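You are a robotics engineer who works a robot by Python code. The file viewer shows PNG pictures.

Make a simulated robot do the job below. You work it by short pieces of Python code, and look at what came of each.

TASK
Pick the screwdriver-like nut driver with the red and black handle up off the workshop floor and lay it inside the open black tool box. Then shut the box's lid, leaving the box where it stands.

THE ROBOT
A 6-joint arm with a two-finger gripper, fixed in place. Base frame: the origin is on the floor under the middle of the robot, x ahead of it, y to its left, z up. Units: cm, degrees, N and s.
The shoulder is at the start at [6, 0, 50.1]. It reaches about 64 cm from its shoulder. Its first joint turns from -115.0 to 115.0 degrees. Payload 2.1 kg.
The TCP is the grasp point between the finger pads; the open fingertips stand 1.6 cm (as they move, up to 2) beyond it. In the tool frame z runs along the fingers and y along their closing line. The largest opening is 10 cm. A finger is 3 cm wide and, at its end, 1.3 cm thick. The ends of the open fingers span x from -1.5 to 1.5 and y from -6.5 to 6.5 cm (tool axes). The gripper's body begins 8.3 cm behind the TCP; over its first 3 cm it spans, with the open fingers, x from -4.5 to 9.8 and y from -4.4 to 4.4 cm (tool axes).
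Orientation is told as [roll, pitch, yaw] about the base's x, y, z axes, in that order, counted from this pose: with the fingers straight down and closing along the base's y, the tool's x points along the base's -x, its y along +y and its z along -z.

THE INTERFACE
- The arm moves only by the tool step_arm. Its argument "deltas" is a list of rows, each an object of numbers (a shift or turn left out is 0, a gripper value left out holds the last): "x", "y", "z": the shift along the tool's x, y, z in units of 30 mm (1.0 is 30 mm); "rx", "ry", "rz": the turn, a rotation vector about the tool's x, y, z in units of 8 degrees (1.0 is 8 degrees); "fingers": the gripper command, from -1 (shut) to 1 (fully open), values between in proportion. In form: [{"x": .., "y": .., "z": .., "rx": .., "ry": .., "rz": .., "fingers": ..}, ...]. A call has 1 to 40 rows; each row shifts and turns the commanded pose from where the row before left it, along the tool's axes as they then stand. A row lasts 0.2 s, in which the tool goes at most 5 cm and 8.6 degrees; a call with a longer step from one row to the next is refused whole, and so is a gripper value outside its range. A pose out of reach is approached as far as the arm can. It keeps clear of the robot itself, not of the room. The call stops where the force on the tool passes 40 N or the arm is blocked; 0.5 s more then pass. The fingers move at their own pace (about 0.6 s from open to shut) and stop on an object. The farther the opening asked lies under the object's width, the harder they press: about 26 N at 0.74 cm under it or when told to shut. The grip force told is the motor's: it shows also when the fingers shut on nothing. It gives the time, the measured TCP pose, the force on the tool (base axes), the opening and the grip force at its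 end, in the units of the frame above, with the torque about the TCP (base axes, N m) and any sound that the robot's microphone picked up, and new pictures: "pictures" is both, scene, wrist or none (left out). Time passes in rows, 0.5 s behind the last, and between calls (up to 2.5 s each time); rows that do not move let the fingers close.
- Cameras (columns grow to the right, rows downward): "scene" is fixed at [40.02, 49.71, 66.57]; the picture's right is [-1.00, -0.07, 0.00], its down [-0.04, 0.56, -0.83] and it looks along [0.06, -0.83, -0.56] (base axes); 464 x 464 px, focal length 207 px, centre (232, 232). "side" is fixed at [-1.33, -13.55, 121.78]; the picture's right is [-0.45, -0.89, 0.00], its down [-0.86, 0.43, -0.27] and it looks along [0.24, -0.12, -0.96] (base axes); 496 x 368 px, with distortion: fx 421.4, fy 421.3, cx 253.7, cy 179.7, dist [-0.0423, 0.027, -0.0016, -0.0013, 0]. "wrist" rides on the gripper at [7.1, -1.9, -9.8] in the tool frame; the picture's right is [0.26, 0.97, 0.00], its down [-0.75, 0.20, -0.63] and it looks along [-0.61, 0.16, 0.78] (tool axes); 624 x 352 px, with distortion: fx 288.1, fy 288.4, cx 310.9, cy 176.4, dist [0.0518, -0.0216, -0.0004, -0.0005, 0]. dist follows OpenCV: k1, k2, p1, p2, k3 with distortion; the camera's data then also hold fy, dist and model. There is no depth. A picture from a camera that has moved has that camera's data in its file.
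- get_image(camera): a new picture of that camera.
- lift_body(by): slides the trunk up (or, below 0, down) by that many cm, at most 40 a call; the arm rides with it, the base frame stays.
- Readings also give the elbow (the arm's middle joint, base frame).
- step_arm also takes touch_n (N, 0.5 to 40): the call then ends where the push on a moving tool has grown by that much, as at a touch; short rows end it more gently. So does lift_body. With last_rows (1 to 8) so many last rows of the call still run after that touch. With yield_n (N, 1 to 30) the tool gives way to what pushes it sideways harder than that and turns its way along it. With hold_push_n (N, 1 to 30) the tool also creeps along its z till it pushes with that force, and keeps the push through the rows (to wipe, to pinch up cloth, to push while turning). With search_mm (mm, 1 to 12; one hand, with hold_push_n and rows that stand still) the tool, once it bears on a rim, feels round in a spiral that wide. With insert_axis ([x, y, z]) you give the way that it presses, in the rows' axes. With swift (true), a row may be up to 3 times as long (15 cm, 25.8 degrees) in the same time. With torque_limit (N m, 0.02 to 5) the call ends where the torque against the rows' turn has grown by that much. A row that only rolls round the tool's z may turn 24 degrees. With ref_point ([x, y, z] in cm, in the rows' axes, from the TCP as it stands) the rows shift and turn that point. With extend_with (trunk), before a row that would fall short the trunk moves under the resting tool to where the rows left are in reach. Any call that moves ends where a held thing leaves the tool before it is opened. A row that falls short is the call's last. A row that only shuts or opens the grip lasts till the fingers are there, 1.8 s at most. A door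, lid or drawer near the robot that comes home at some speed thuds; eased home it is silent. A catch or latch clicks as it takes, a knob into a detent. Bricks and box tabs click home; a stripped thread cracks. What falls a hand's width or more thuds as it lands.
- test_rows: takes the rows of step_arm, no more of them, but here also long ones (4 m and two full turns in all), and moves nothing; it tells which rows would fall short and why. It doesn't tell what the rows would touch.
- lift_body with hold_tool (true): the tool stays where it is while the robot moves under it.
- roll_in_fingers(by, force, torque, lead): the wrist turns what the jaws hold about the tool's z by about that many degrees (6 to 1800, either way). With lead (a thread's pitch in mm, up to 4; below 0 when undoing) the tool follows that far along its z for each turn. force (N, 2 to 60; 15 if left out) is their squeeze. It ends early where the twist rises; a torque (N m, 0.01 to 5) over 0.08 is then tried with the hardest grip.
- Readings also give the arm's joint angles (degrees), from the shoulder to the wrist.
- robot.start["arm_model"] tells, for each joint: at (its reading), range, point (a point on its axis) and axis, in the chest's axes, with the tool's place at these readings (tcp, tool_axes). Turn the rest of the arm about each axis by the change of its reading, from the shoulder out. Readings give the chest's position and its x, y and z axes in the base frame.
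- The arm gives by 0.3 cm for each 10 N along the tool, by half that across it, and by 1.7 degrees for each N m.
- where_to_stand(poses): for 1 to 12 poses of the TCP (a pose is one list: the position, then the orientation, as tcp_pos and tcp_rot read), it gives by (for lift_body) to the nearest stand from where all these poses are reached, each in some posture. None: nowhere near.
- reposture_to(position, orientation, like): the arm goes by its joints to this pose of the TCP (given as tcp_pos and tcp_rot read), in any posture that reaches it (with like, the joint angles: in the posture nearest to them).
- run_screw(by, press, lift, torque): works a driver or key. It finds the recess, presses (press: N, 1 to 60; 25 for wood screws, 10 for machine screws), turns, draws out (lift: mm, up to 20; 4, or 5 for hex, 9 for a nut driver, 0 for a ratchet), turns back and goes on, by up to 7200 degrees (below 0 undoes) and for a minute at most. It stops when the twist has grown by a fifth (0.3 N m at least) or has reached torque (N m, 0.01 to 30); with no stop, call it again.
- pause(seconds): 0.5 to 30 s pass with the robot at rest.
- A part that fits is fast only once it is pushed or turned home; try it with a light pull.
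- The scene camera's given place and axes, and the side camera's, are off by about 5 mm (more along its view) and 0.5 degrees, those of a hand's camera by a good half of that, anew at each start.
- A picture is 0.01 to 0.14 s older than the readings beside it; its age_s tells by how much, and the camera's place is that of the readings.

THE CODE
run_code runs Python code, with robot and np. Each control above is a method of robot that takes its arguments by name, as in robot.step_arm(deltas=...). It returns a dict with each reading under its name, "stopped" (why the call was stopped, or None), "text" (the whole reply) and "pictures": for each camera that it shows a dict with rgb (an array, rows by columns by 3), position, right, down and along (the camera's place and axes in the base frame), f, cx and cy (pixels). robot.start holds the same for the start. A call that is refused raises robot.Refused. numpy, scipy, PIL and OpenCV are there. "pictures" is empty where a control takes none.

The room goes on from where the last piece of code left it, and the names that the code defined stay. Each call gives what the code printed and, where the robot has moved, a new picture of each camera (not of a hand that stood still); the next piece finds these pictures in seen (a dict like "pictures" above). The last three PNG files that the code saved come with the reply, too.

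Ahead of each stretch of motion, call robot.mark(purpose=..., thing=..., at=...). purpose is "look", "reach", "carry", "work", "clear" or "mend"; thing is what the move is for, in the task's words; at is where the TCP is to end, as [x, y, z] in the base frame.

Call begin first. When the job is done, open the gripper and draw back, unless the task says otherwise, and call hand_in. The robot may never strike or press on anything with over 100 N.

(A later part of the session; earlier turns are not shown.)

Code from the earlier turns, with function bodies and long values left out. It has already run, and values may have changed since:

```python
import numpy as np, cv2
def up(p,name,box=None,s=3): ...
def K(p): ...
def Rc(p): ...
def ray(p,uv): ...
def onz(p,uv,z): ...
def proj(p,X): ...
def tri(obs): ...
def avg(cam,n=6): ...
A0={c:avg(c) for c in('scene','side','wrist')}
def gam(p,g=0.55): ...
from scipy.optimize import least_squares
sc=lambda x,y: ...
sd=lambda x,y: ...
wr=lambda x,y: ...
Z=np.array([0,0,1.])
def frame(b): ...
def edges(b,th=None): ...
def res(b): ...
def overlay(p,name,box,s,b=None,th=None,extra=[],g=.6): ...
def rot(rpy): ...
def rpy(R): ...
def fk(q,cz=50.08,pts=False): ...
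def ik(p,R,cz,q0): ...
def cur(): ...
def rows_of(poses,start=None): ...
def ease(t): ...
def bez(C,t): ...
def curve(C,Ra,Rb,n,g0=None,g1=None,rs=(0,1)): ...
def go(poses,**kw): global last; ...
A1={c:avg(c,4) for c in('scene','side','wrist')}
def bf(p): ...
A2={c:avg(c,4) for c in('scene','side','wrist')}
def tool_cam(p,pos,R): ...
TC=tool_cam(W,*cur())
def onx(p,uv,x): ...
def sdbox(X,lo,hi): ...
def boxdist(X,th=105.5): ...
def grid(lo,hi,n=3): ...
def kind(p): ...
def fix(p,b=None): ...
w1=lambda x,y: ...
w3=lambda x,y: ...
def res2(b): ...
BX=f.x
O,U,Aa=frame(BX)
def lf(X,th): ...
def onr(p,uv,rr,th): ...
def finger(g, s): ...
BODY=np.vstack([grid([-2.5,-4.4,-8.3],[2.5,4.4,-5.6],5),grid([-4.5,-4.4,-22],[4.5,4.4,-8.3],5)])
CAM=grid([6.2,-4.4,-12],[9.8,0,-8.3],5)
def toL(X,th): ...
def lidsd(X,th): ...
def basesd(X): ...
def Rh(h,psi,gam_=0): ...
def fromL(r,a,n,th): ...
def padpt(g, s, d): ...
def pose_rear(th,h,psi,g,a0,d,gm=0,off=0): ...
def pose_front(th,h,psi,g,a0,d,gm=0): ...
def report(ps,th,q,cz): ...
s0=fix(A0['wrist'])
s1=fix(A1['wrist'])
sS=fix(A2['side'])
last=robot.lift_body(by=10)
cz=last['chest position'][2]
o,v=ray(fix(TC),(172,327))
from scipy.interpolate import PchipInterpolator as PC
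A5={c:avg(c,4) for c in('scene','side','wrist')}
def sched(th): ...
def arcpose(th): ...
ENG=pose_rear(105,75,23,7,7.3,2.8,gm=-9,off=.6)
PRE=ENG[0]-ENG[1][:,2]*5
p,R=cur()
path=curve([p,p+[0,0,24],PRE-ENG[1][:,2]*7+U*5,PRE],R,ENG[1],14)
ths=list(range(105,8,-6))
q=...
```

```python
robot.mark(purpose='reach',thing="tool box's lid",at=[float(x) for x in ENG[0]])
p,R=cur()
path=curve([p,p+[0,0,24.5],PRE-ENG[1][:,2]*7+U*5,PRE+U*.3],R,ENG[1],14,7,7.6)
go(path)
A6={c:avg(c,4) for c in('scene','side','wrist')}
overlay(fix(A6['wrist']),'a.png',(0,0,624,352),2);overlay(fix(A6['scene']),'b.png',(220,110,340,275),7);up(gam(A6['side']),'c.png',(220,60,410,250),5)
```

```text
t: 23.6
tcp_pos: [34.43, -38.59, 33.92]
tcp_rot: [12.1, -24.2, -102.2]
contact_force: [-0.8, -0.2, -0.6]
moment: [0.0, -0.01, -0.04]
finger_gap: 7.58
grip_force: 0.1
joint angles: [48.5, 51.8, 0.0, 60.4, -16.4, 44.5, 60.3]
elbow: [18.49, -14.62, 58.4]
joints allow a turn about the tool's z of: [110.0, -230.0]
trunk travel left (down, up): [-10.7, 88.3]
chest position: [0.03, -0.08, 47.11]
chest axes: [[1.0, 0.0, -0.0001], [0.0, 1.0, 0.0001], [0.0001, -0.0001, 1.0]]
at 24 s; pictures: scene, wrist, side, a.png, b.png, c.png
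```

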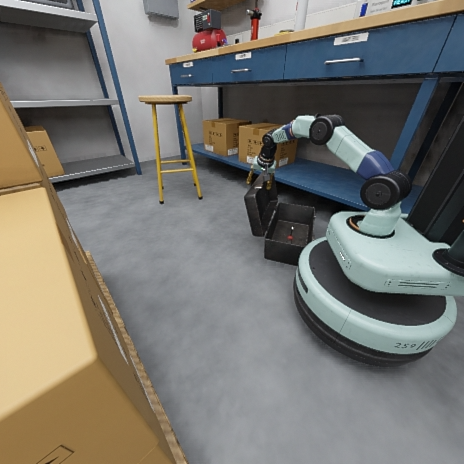

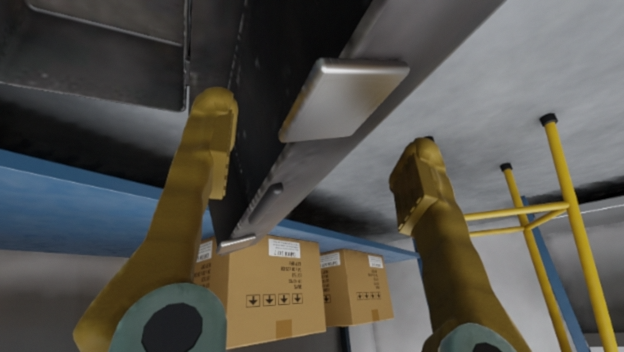

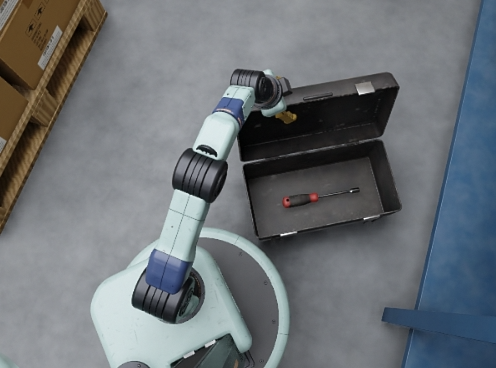

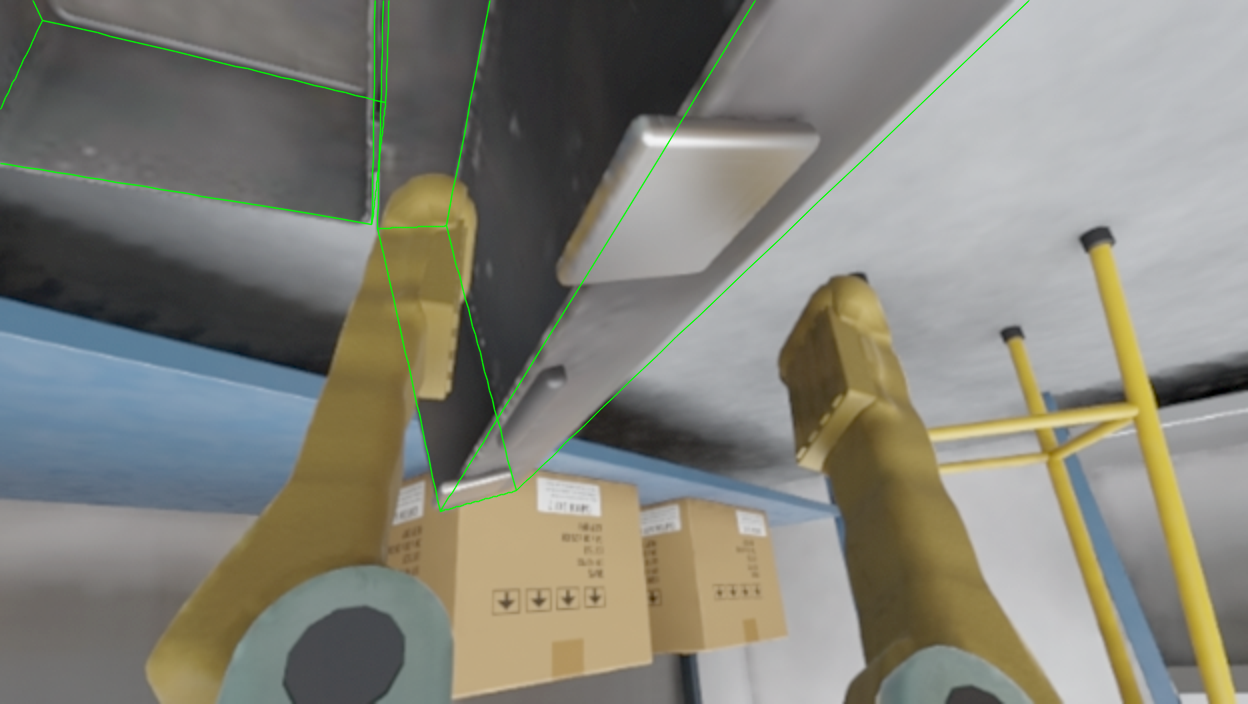

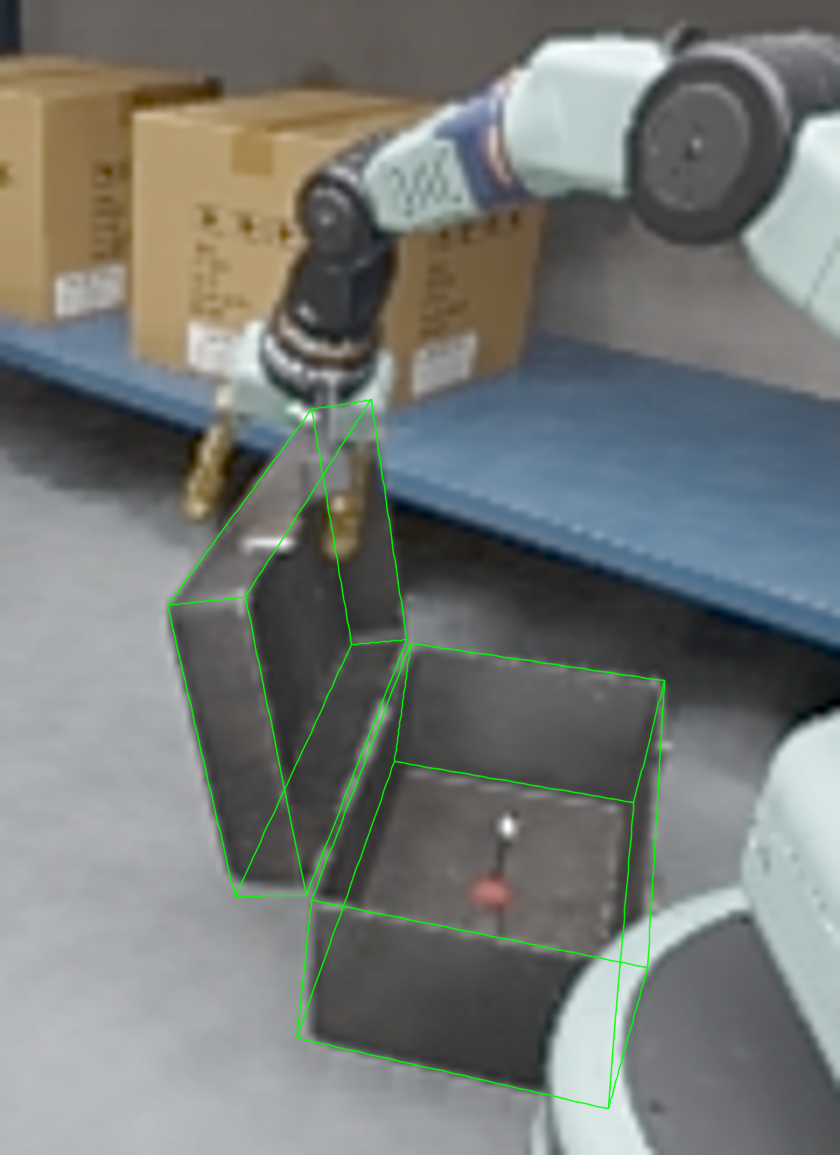

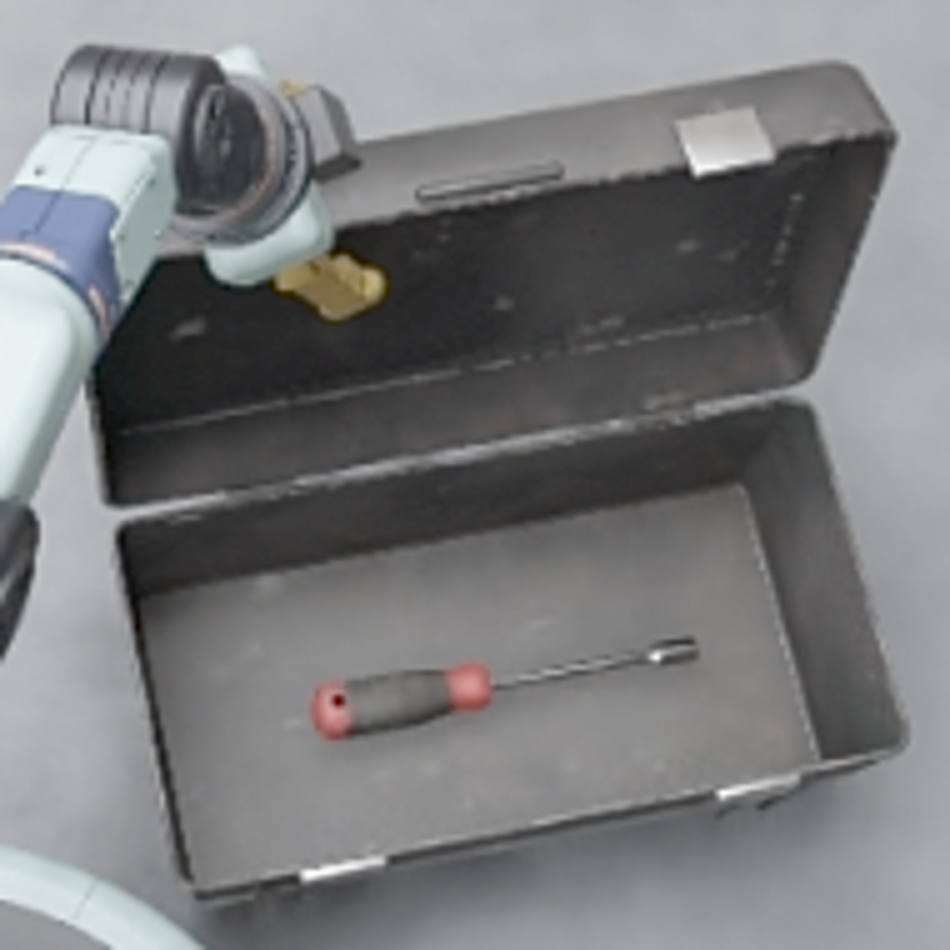

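```python
p,R=cur()
robot.mark(purpose='reach',thing="tool box's lid",at=[float(x) for x in ENG[0]])
go(curve([p,ENG[0]-ENG[1][:,2]*2.5,ENG[0]],R,ENG[1],4,7.6,7))
robot.mark(purpose='work',thing="tool box's lid",at=[float(x) for x in arcpose(9)[0]])
go([arcpose(t) for t in(105.5,104,102,99.5,96.5,93.5,91,90)])
A7={c:avg(c,3) for c in('scene','side','wrist')}
overlay(fix(A7['wrist']),'a.png',(0,0,624,352),2,th=90);overlay(fix(A7['scene']),'b.png',(220,110,340,275),6,th=90);overlay(fix(A7['side']),'c.png',(220,60,410,250),5,th=90)
```

```text
t: 24.8
tcp_pos: [35.41, -40.9, 29.37]
tcp_rot: [12.6, -24.3, -102.3]
contact_force: [1.1, 0.5, 0.6]
moment: [-0.01, 0.03, -0.05]
finger_gap: 7.09
grip_force: 0.0
joint angles: [49.8, 65.4, 0.0, 46.0, -15.4, 44.5, 58.5]
elbow: [19.74, -16.39, 53.66]
joints allow a turn about the tool's z of: [110.0, -230.0]
trunk travel left (down, up): [-10.7, 88.3]
chest position: [0.03, -0.08, 47.11]
chest axes: [[1.0, 0.0, 0.0], [0.0, 1.0, 0.0], [0.0, 0.0, 1.0]]
t: 26.9
tcp_pos: [29.19, -40.74, 31.3]
tcp_rot: [15.2, -17.9, -105.9]
contact_force: [1.9, 0.2, 1.4]
moment: [0.03, 0.02, 0.02]
finger_gap: 7.09
grip_force: 0.9
joint angles: [59.4, 51.8, 0.0, 66.3, -3.2, 38.7, 46.3]
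elbow: [15.59, -16.19, 58.39]
joints allow a turn about the tool's z of: [120.0, -220.0]
trunk travel left (down, up): [-10.7, 88.3]
chest position: [0.03, -0.07, 47.11]
chest axes: [[1.0, -0.0002, 0.0], [0.0002, 1.0, -0.0002], [0.0, 0.0002, 1.0]]
at 27 s; pictures: scene, wrist, side, a.png, b.png, c.png
```

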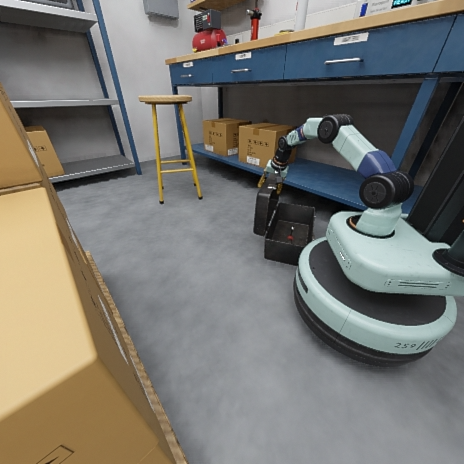

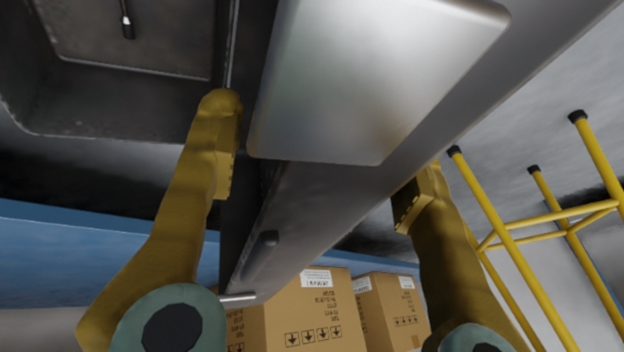

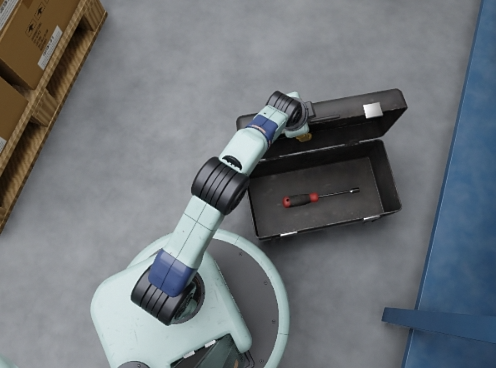

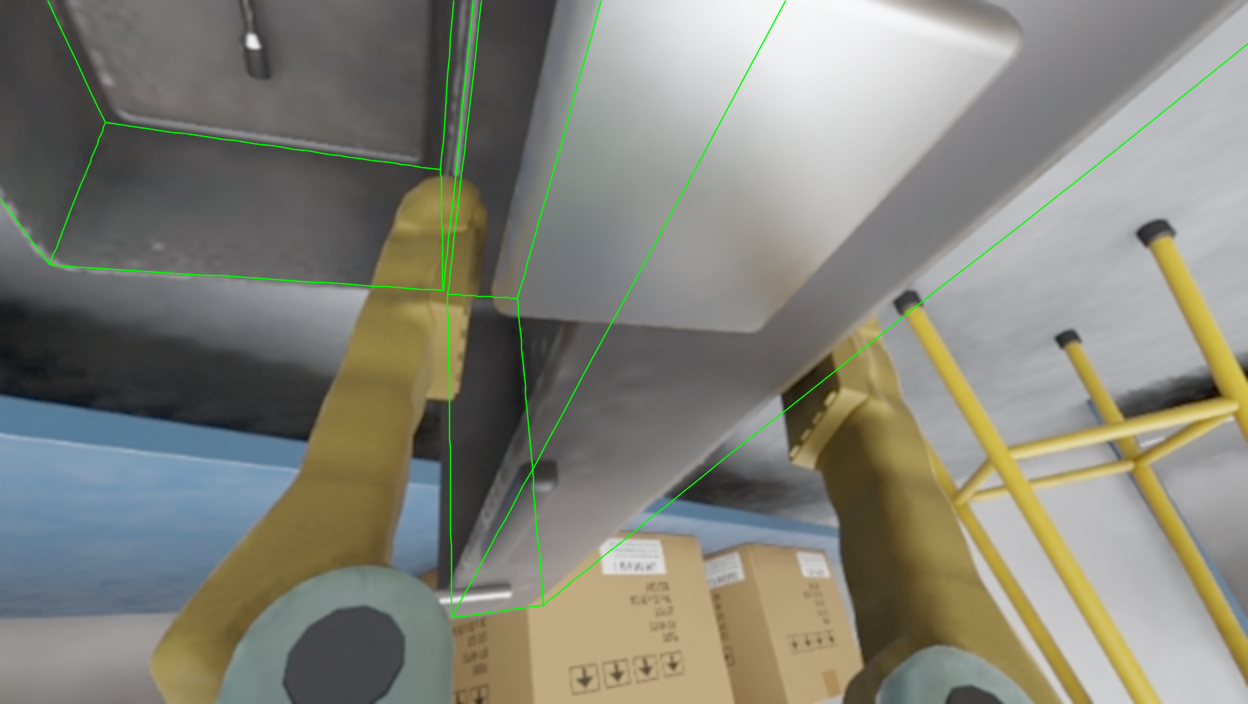

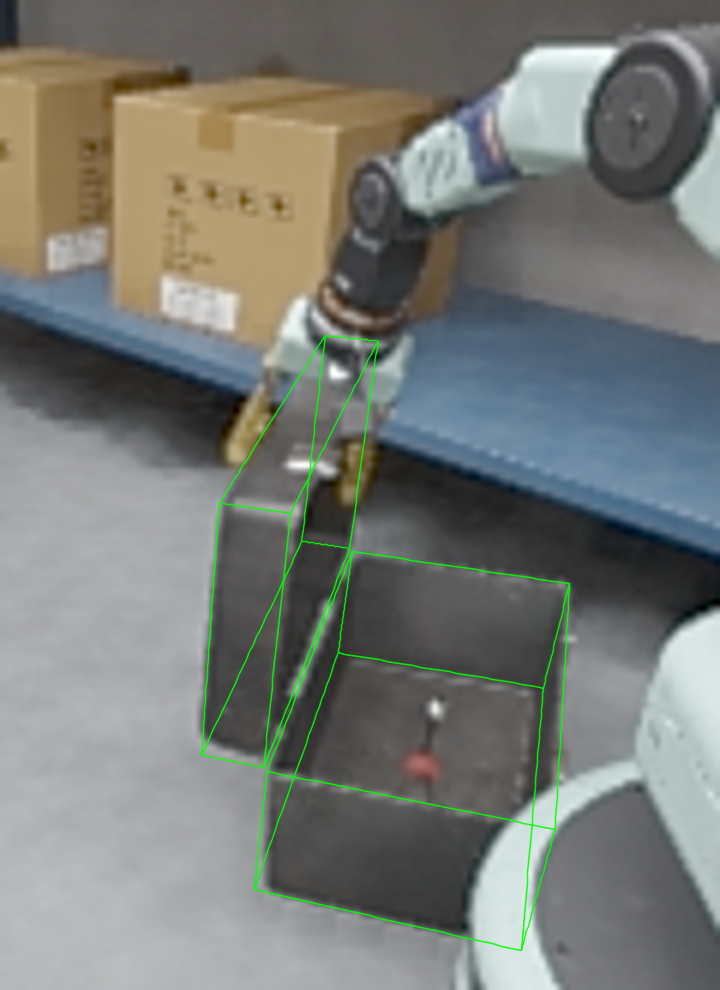

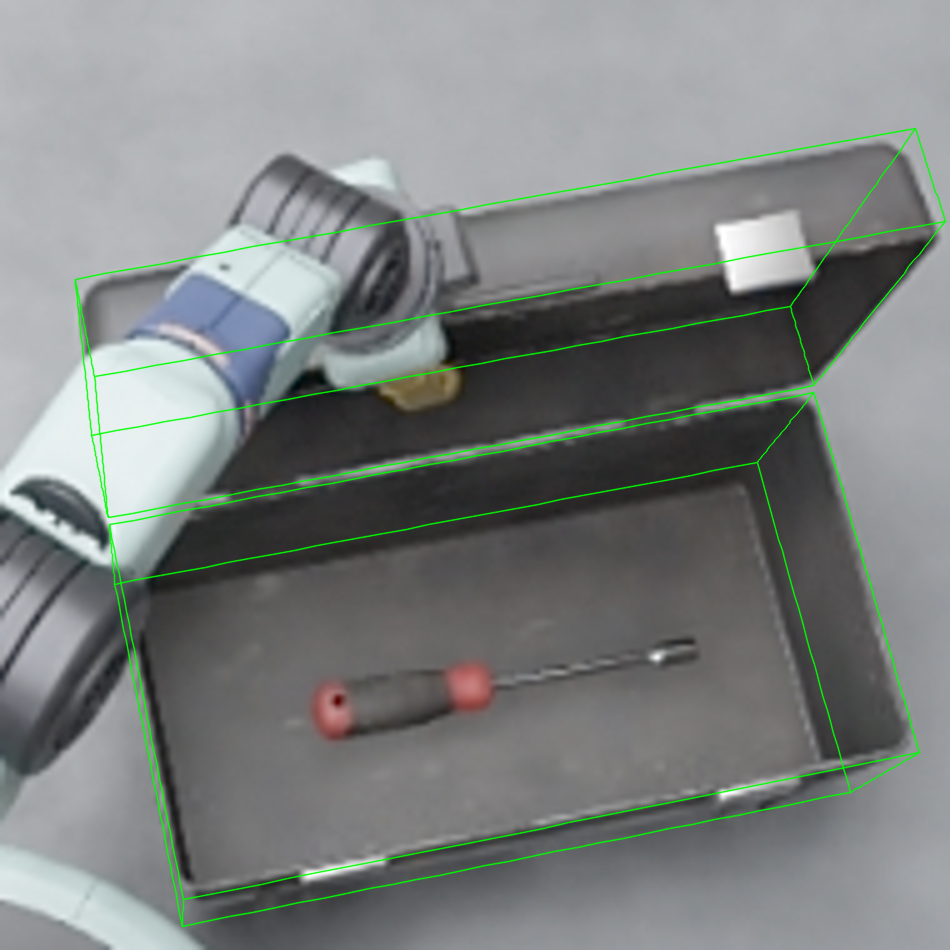

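```python
w6=lambda x,y:(A6['wrist'],(x/2,y/2),0);w7=lambda x,y:(A7['wrist'],(x/2,y/2),1)
s6=lambda x,y:(A0['side'],(220+x/6,60+y/6),0);s7=lambda x,y:(A7['side'],(220+x/5,60+y/5),1)
FE={'latch in low':[w6(560,283),w7(497,315),s6(366,294)],'latch in top':[w6(703,271),w7(760,331),s6(345,228)],'latch out top':[w6(820,140),w7(1025,42),s6(248,243),(A0['wrist'],(800/4,910/4),0)],
'latch out low':[w6(645,138),s6(262,315),(A0['wrist'],(823/4,866/4),0)],
'lip end':[w6(555,380),w7(541,478),s6(500,235),(A0['wrist'],(20+94.5,140+51),0)],
'far latch low':[w6(440,490),w7(437,599),s6(833,212),s7(730,294)],'far latch top':[w6(510,478),w7(511,595),s6(810,145),s7(715,225)]}
def r3(x):
    r=[]
    for i,ob in enumerate(FE.values()):
        for p,uv,k in ob:r+=list(proj(fix(p),fromL(*x[1+3*i:4+3*i],[BX[6],x[0]][k]))[0]-uv)
    return r
f=least_squares(r3,np.r_[89,np.tile([21,0,1],len(FE))]);print(f.x[0],f.cost)
for i,k in enumerate(FE):print(k,f.x[1+3*i:4+3*i])
print(np.round(f.fun,1))
```

```text
88.34394573850457 52.09345491565525
latch in low [21.77  8.9  -1.15]
latch in top [21.88  9.09  2.01]
latch out top [21.55 12.64  2.34]
latch out low [21.88 13.   -1.25]
lip end [21.71  3.37  0.45]
far latch low [21.68 -9.17 -0.97]
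far latch top [21.91 -9.07  1.88]
[-0.6  3.3  0.6 -2.   1.7 -1.1 -1.   2.   0.7 -1.2  1.4 -0.6 -1.3  0.6  0.8 -0.6  2.2 -0.6 -3.5 -1.6 -0.3 -0.5  1.4 -1.4 -0.9  1.8  0.1  0.1 -0.3 -0.6  1.4 -0.6 -0.2  1.3  4.  -1.  -3.9 -0.6  0.3
 -1.5  0.8 -1.3  0.6 -0.8 -0.3  0.5  0.1  0.   0.4  0.7]
at 27 s; pictures: none, as the robot has not moved
```

```python
robot.mark(purpose='work',thing="tool box's lid",at=[float(x) for x in arcpose(11)[0]])
ths=[88.5,86,82.5,79,75.5,72,68.5,65,61,57,52.5,48,43.5,39,34.5,30,25.5,21.5,18,15,12.5,11]
go([arcpose(t) for t in ths])
A8={c:avg(c,4) for c in('scene','side','wrist')}
overlay(fix(A8['wrist']),'a.png',(0,0,624,352),2,th=11);overlay(fix(A8['scene']),'b.png',(240,150,380,275),7,th=11);overlay(fix(A8['side']),'c.png',(220,110,420,300),5,th=11)
```

```text
t: 31.6
tcp_pos: [9.96, -38.94, 18.59]
tcp_rot: [46.2, 0.4, -105.5]
contact_force: [-1.6, 0.0, -1.8]
moment: [-0.03, -0.05, 0.06]
finger_gap: 9.22
grip_force: 0.5
joint angles: [108.2, 79.9, 0.0, 62.8, 58.0, 58.2, -44.0]
elbow: [-0.93, -20.93, 48.14]
joints allow a turn about the tool's z of: [210.0, -120.0]
trunk travel left (down, up): [-10.7, 88.3]
chest position: [0.03, -0.09, 47.11]
chest axes: [[1.0, 0.0, 0.0], [0.0, 1.0, 0.0003], [0.0, -0.0003, 1.0]]
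at 32 s; pictures: scene, wrist, side, a.png, b.png, c.png
```

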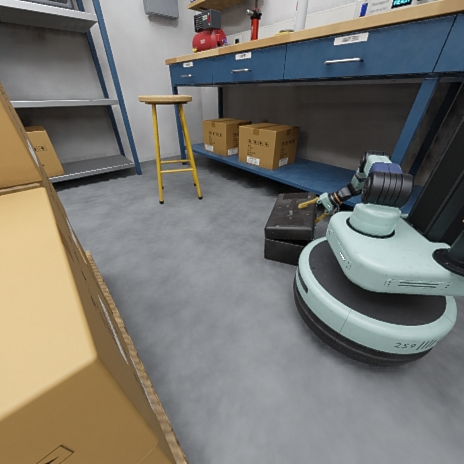

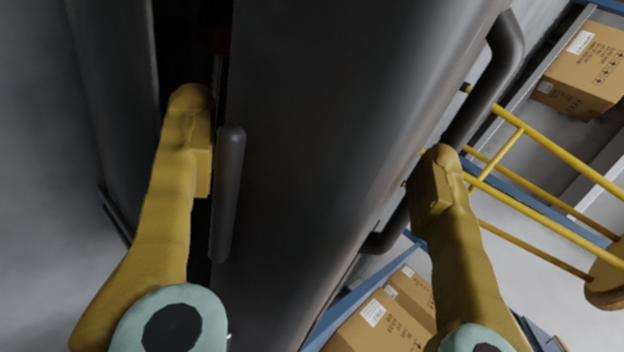

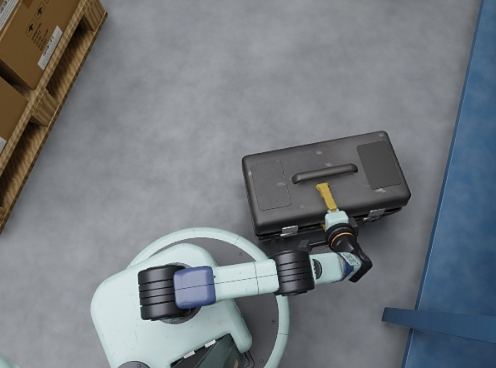

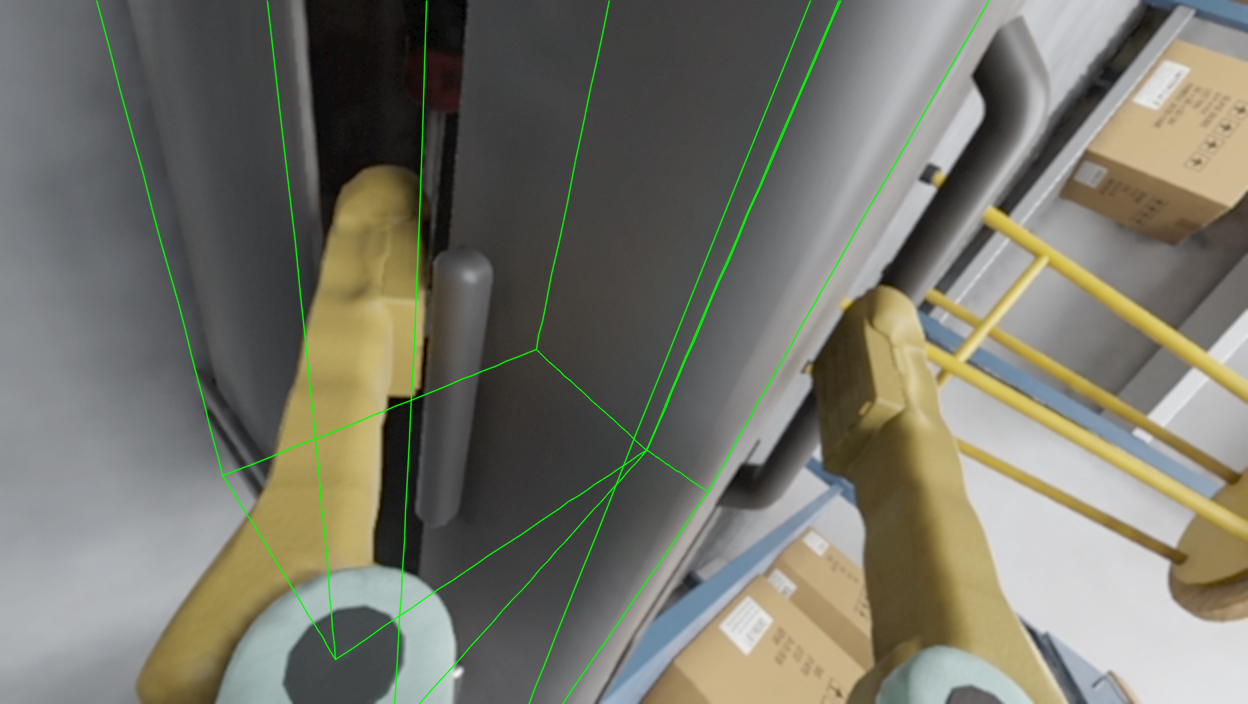

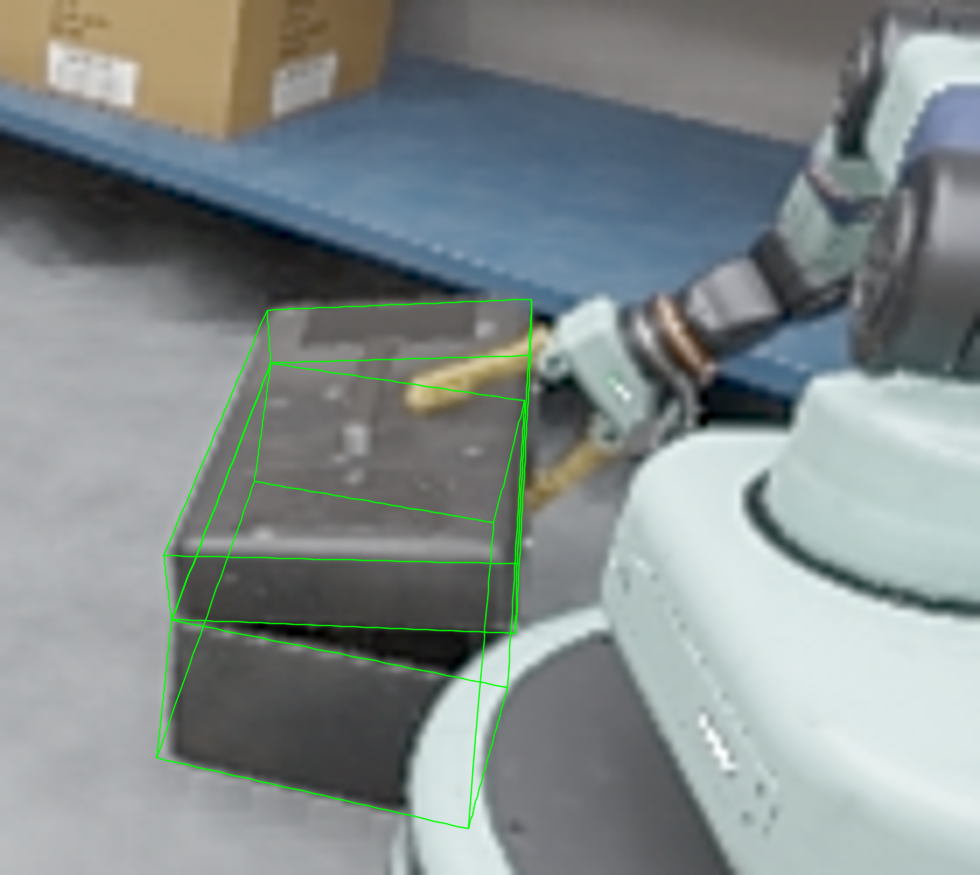

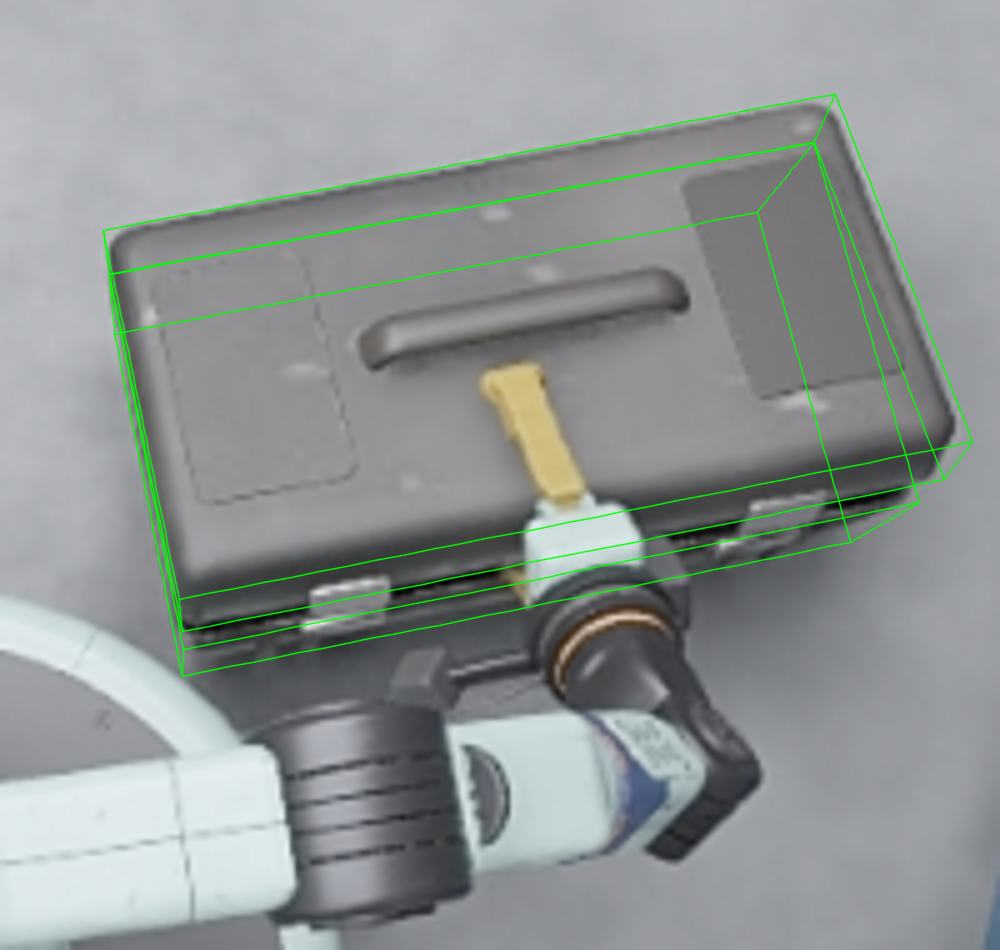

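```python
up(gam(A8['wrist'],.45),'a.png',(100,0,330,300),4)
up(gam(A5['wrist'],.5),'b.png',None,2)
w8=lambda x,y:(A8['wrist'],(x/2,y/2))
def ona(p,uv,a):
    o,v=ray(fix(p),uv);return lf(o+v*(a-(o-O)@Aa)/(v@Aa),0)
print('cam',lf(fix(A8['wrist'])['position'],0))
for a in(3.0,3.3):print('lip near',ona(*w8(463,275),a))
for a in(-3.0,-3.3):print('lip far',ona(*w8(438,512),a))
def line2d(p,uv):
    o,v=ray(fix(p),uv);o=lf(o,0);d=np.array([v@U,v[2]]);return o[[0,2]],d/np.linalg.norm(d)
for nm,ob in[('lipL',w8(432,280)),('lipR',w8(492,280)),('lipL',w8(416,505)),('lipR',w8(461,505)),('lidrim',w8(466,20)),('lidrim',w8(452,230)),('lidrim',w8(420,560)),('boxrim in',w8(307,20)),('boxrim in',w8(322,230)),('boxrim out',w8(292,20)),('A3',w3(207,10)),('A3',w3(287,390))]:
    o,d=line2d(*ob);print(nm,o,d,[(o+d*(uu-o[0])/d[0]).round(2) for uu in(20.3,20.7,21.1)])
p,R=cur()
def tipc(g,s):
    t=np.radians((g-5)*3.64);y,z=.25,8.33
    return np.array([0,s*(3+y*np.cos(t)+z*np.sin(t)),-7-y*np.sin(t)+z*np.cos(t)])
print('tips',lf(p+R@tipc(9.2,-1),0),lf(p+R@tipc(9.2,1),0),'pad',[lf(p+R@padpt(9.2,-1,d),0) for d in(.7,2,3.6)])
```

```text
cam [25.5   8.41 11.7 ]
lip near [20.54  3.    5.19]
lip near [20.81  3.3   5.55]
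lip far [20.76 -3.    5.48]
lip far [20.64 -3.3   5.31]
lipL [25.5 11.7] [-0.56 -0.83] [array([20.3,  4. ]), array([20.7 ,  4.59]), array([21.1 ,  5.18])]
lipR [25.5 11.7] [-0.65 -0.76] [array([20.3 ,  5.62]), array([20.7 ,  6.08]), array([21.1 ,  6.55])]
lipL [25.5 11.7] [-0.56 -0.83] [array([20.3 ,  3.96]), array([20.7 ,  4.55]), array([21.1 ,  5.15])]
lipR [25.5 11.7] [-0.65 -0.76] [array([20.3 ,  5.65]), array([20.7 ,  6.11]), array([21.1 ,  6.58])]
lidrim [25.5 11.7] [-0.58 -0.81] [array([20.3 ,  4.44]), array([20.7,  5. ]), array([21.1 ,  5.55])]
lidrim [25.5 11.7] [-0.58 -0.81] [array([20.3 ,  4.47]), array([20.7 ,  5.03]), array([21.1 ,  5.58])]
lidrim [25.5 11.7] [-0.58 -0.82] [array([20.3 ,  4.32]), array([20.7 ,  4.89]), array([21.1 ,  5.46])]
boxrim in [25.5 11.7] [-0.4  -0.92] [array([20.3, -0.2]), array([20.7 ,  0.72]), array([21.1 ,  1.63])]
boxrim in [25.5 11.7] [-0.4  -0.92] [array([20.3 , -0.28]), array([20.7 ,  0.64]), array([21.1 ,  1.56])]
boxrim out [25.5 11.7] [-0.38 -0.92] [array([20.3 , -0.81]), array([20.7 ,  0.15]), array([21.1 ,  1.11])]
A3 [13.17 13.61] [ 0.5  -0.87] [array([20.3 ,  1.14]), array([20.7 ,  0.44]), array([21.1 , -0.25])]
A3 [13.17 13.61] [ 0.5  -0.87] [array([20.3 ,  1.21]), array([20.7 ,  0.52]), array([21.1 , -0.17])]
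tips [20.21  1.75  2.19] [12.69  1.68 10.04] pad [array([19.67,  1.75,  2.55]), array([20.34,  1.74,  3.67]), array([21.16,  1.73,  5.04])]
at 32 s; pictures: a.png, b.png
```

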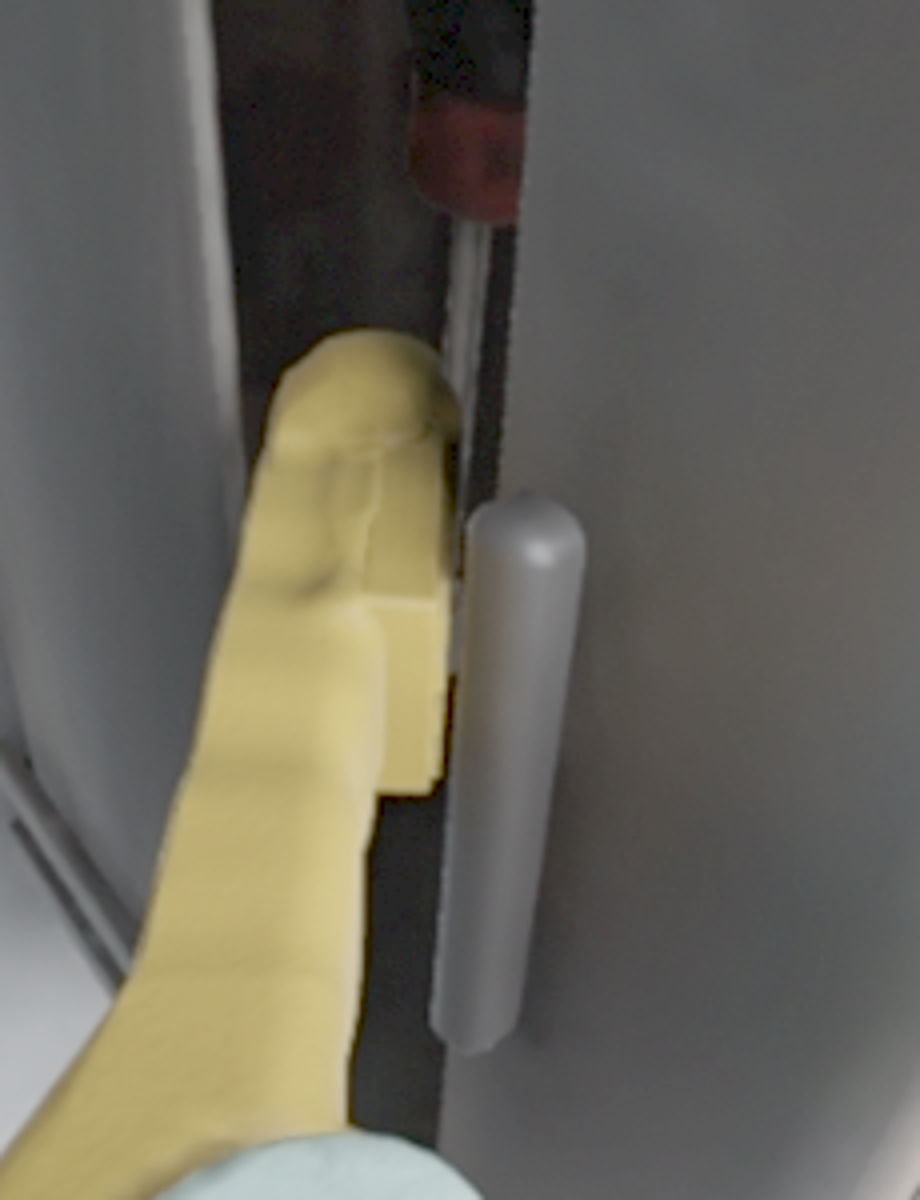

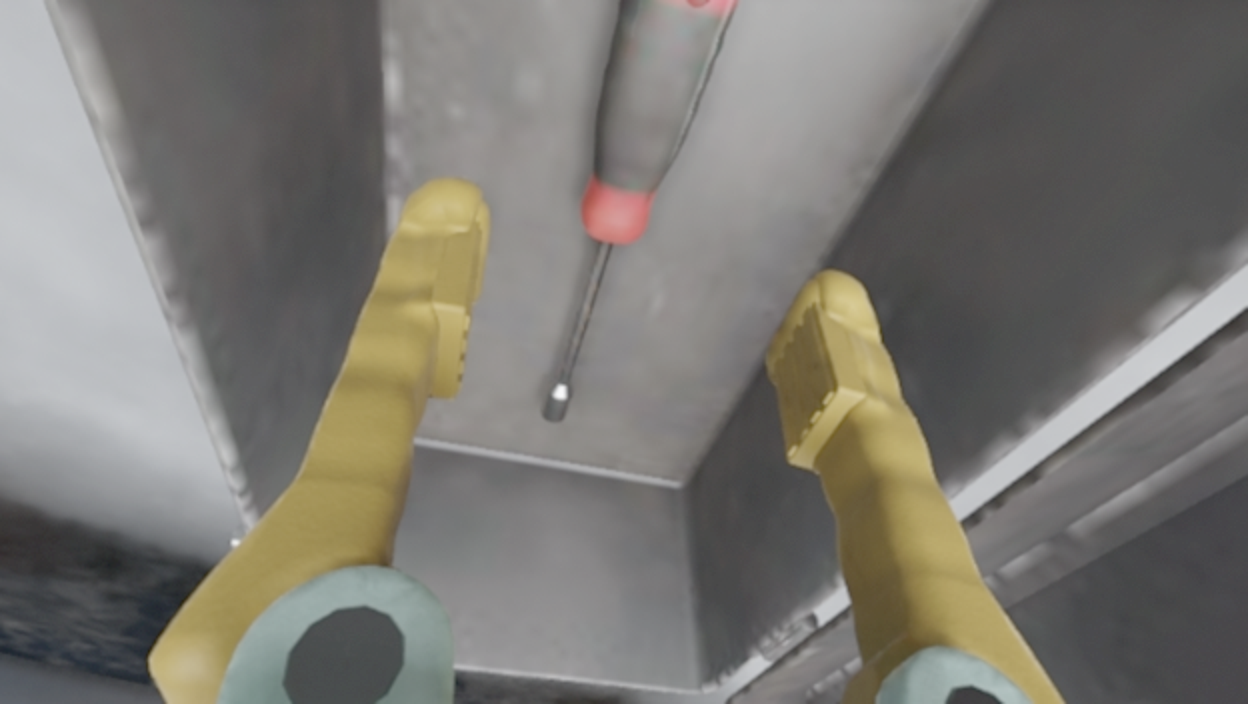

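```python
def tippose(u,z,h,g=9.2):
    R=Rh(h,0);return fromL(u,1.7,z,0)-R@tipc(g,-1),R,g
wp=[(20.55,2.0,44.4),(20.9,1.78,44.9),(21.25,1.52,45.4),(21.55,1.22,45.9),(21.78,.9,46.3),(21.92,.58,46.6),(22.0,.28,46.8),(22.05,0,47),(22.1,-.3,47),(22.12,-.65,47),(22.15,-1,47),(22.15,-1.3,47),(22.15,-1.55,47),(22.15,-1.8,47),(22.15,-2.05,47),(22.15,-2.3,47)]
seq=[tippose(*w) for w in wp]
t=robot.test_rows(deltas=rows_of(seq));print(t['text'])
if 'every row' in t['text']:
    robot.mark(purpose='work',thing="tool box's lid",at=[float(x) for x in seq[-3][0]])
    go(seq,touch_n=7)
    p,R=cur();print(lf(p+R@tipc(9.2,-1),0),lf(p+R@tipc(9.2,1),0))
    A9={c:avg(c,4) for c in('scene','side','wrist')}
    up(gam(A9['wrist'],.5),'a.png',None,2);up(gam(A9['scene']),'b.png',(240,150,380,275),7);overlay(fix(A9['side']),'c.png',(220,110,420,300),5,th=0)
```

```text
every row is in reach
t: 34.5
tcp_pos: [8.46, -38.54, 15.72]
tcp_rot: [43.3, 0.1, -105.2]
contact_force: [-0.6, 1.8, 2.4]
moment: [-0.09, -0.15, 0.04]
finger_gap: 9.22
grip_force: 1.0
joint angles: [109.3, 85.3, 0.0, 57.1, 54.8, 56.8, -43.3]
elbow: [-1.45, -20.58, 45.86]
joints allow a turn about the tool's z of: [210.0, -130.0]
trunk travel left (down, up): [-10.6, 88.4]
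chest position: [0.02, -0.06, 47.1]
chest axes: [[1.0, 0.0001, 0.0002], [-0.0001, 1.0, -0.0004], [-0.0002, 0.0004, 1.0]]
heard: click
stopped in row 12: the force on the tool changed by as much as was asked; the commanded pose now lies on the row's line, as far along as the tool got
[21.99  1.7  -0.51] [14.08  1.71  6.94]
at 34 s; pictures: scene, wrist, side, a.png, b.png, c.png
```

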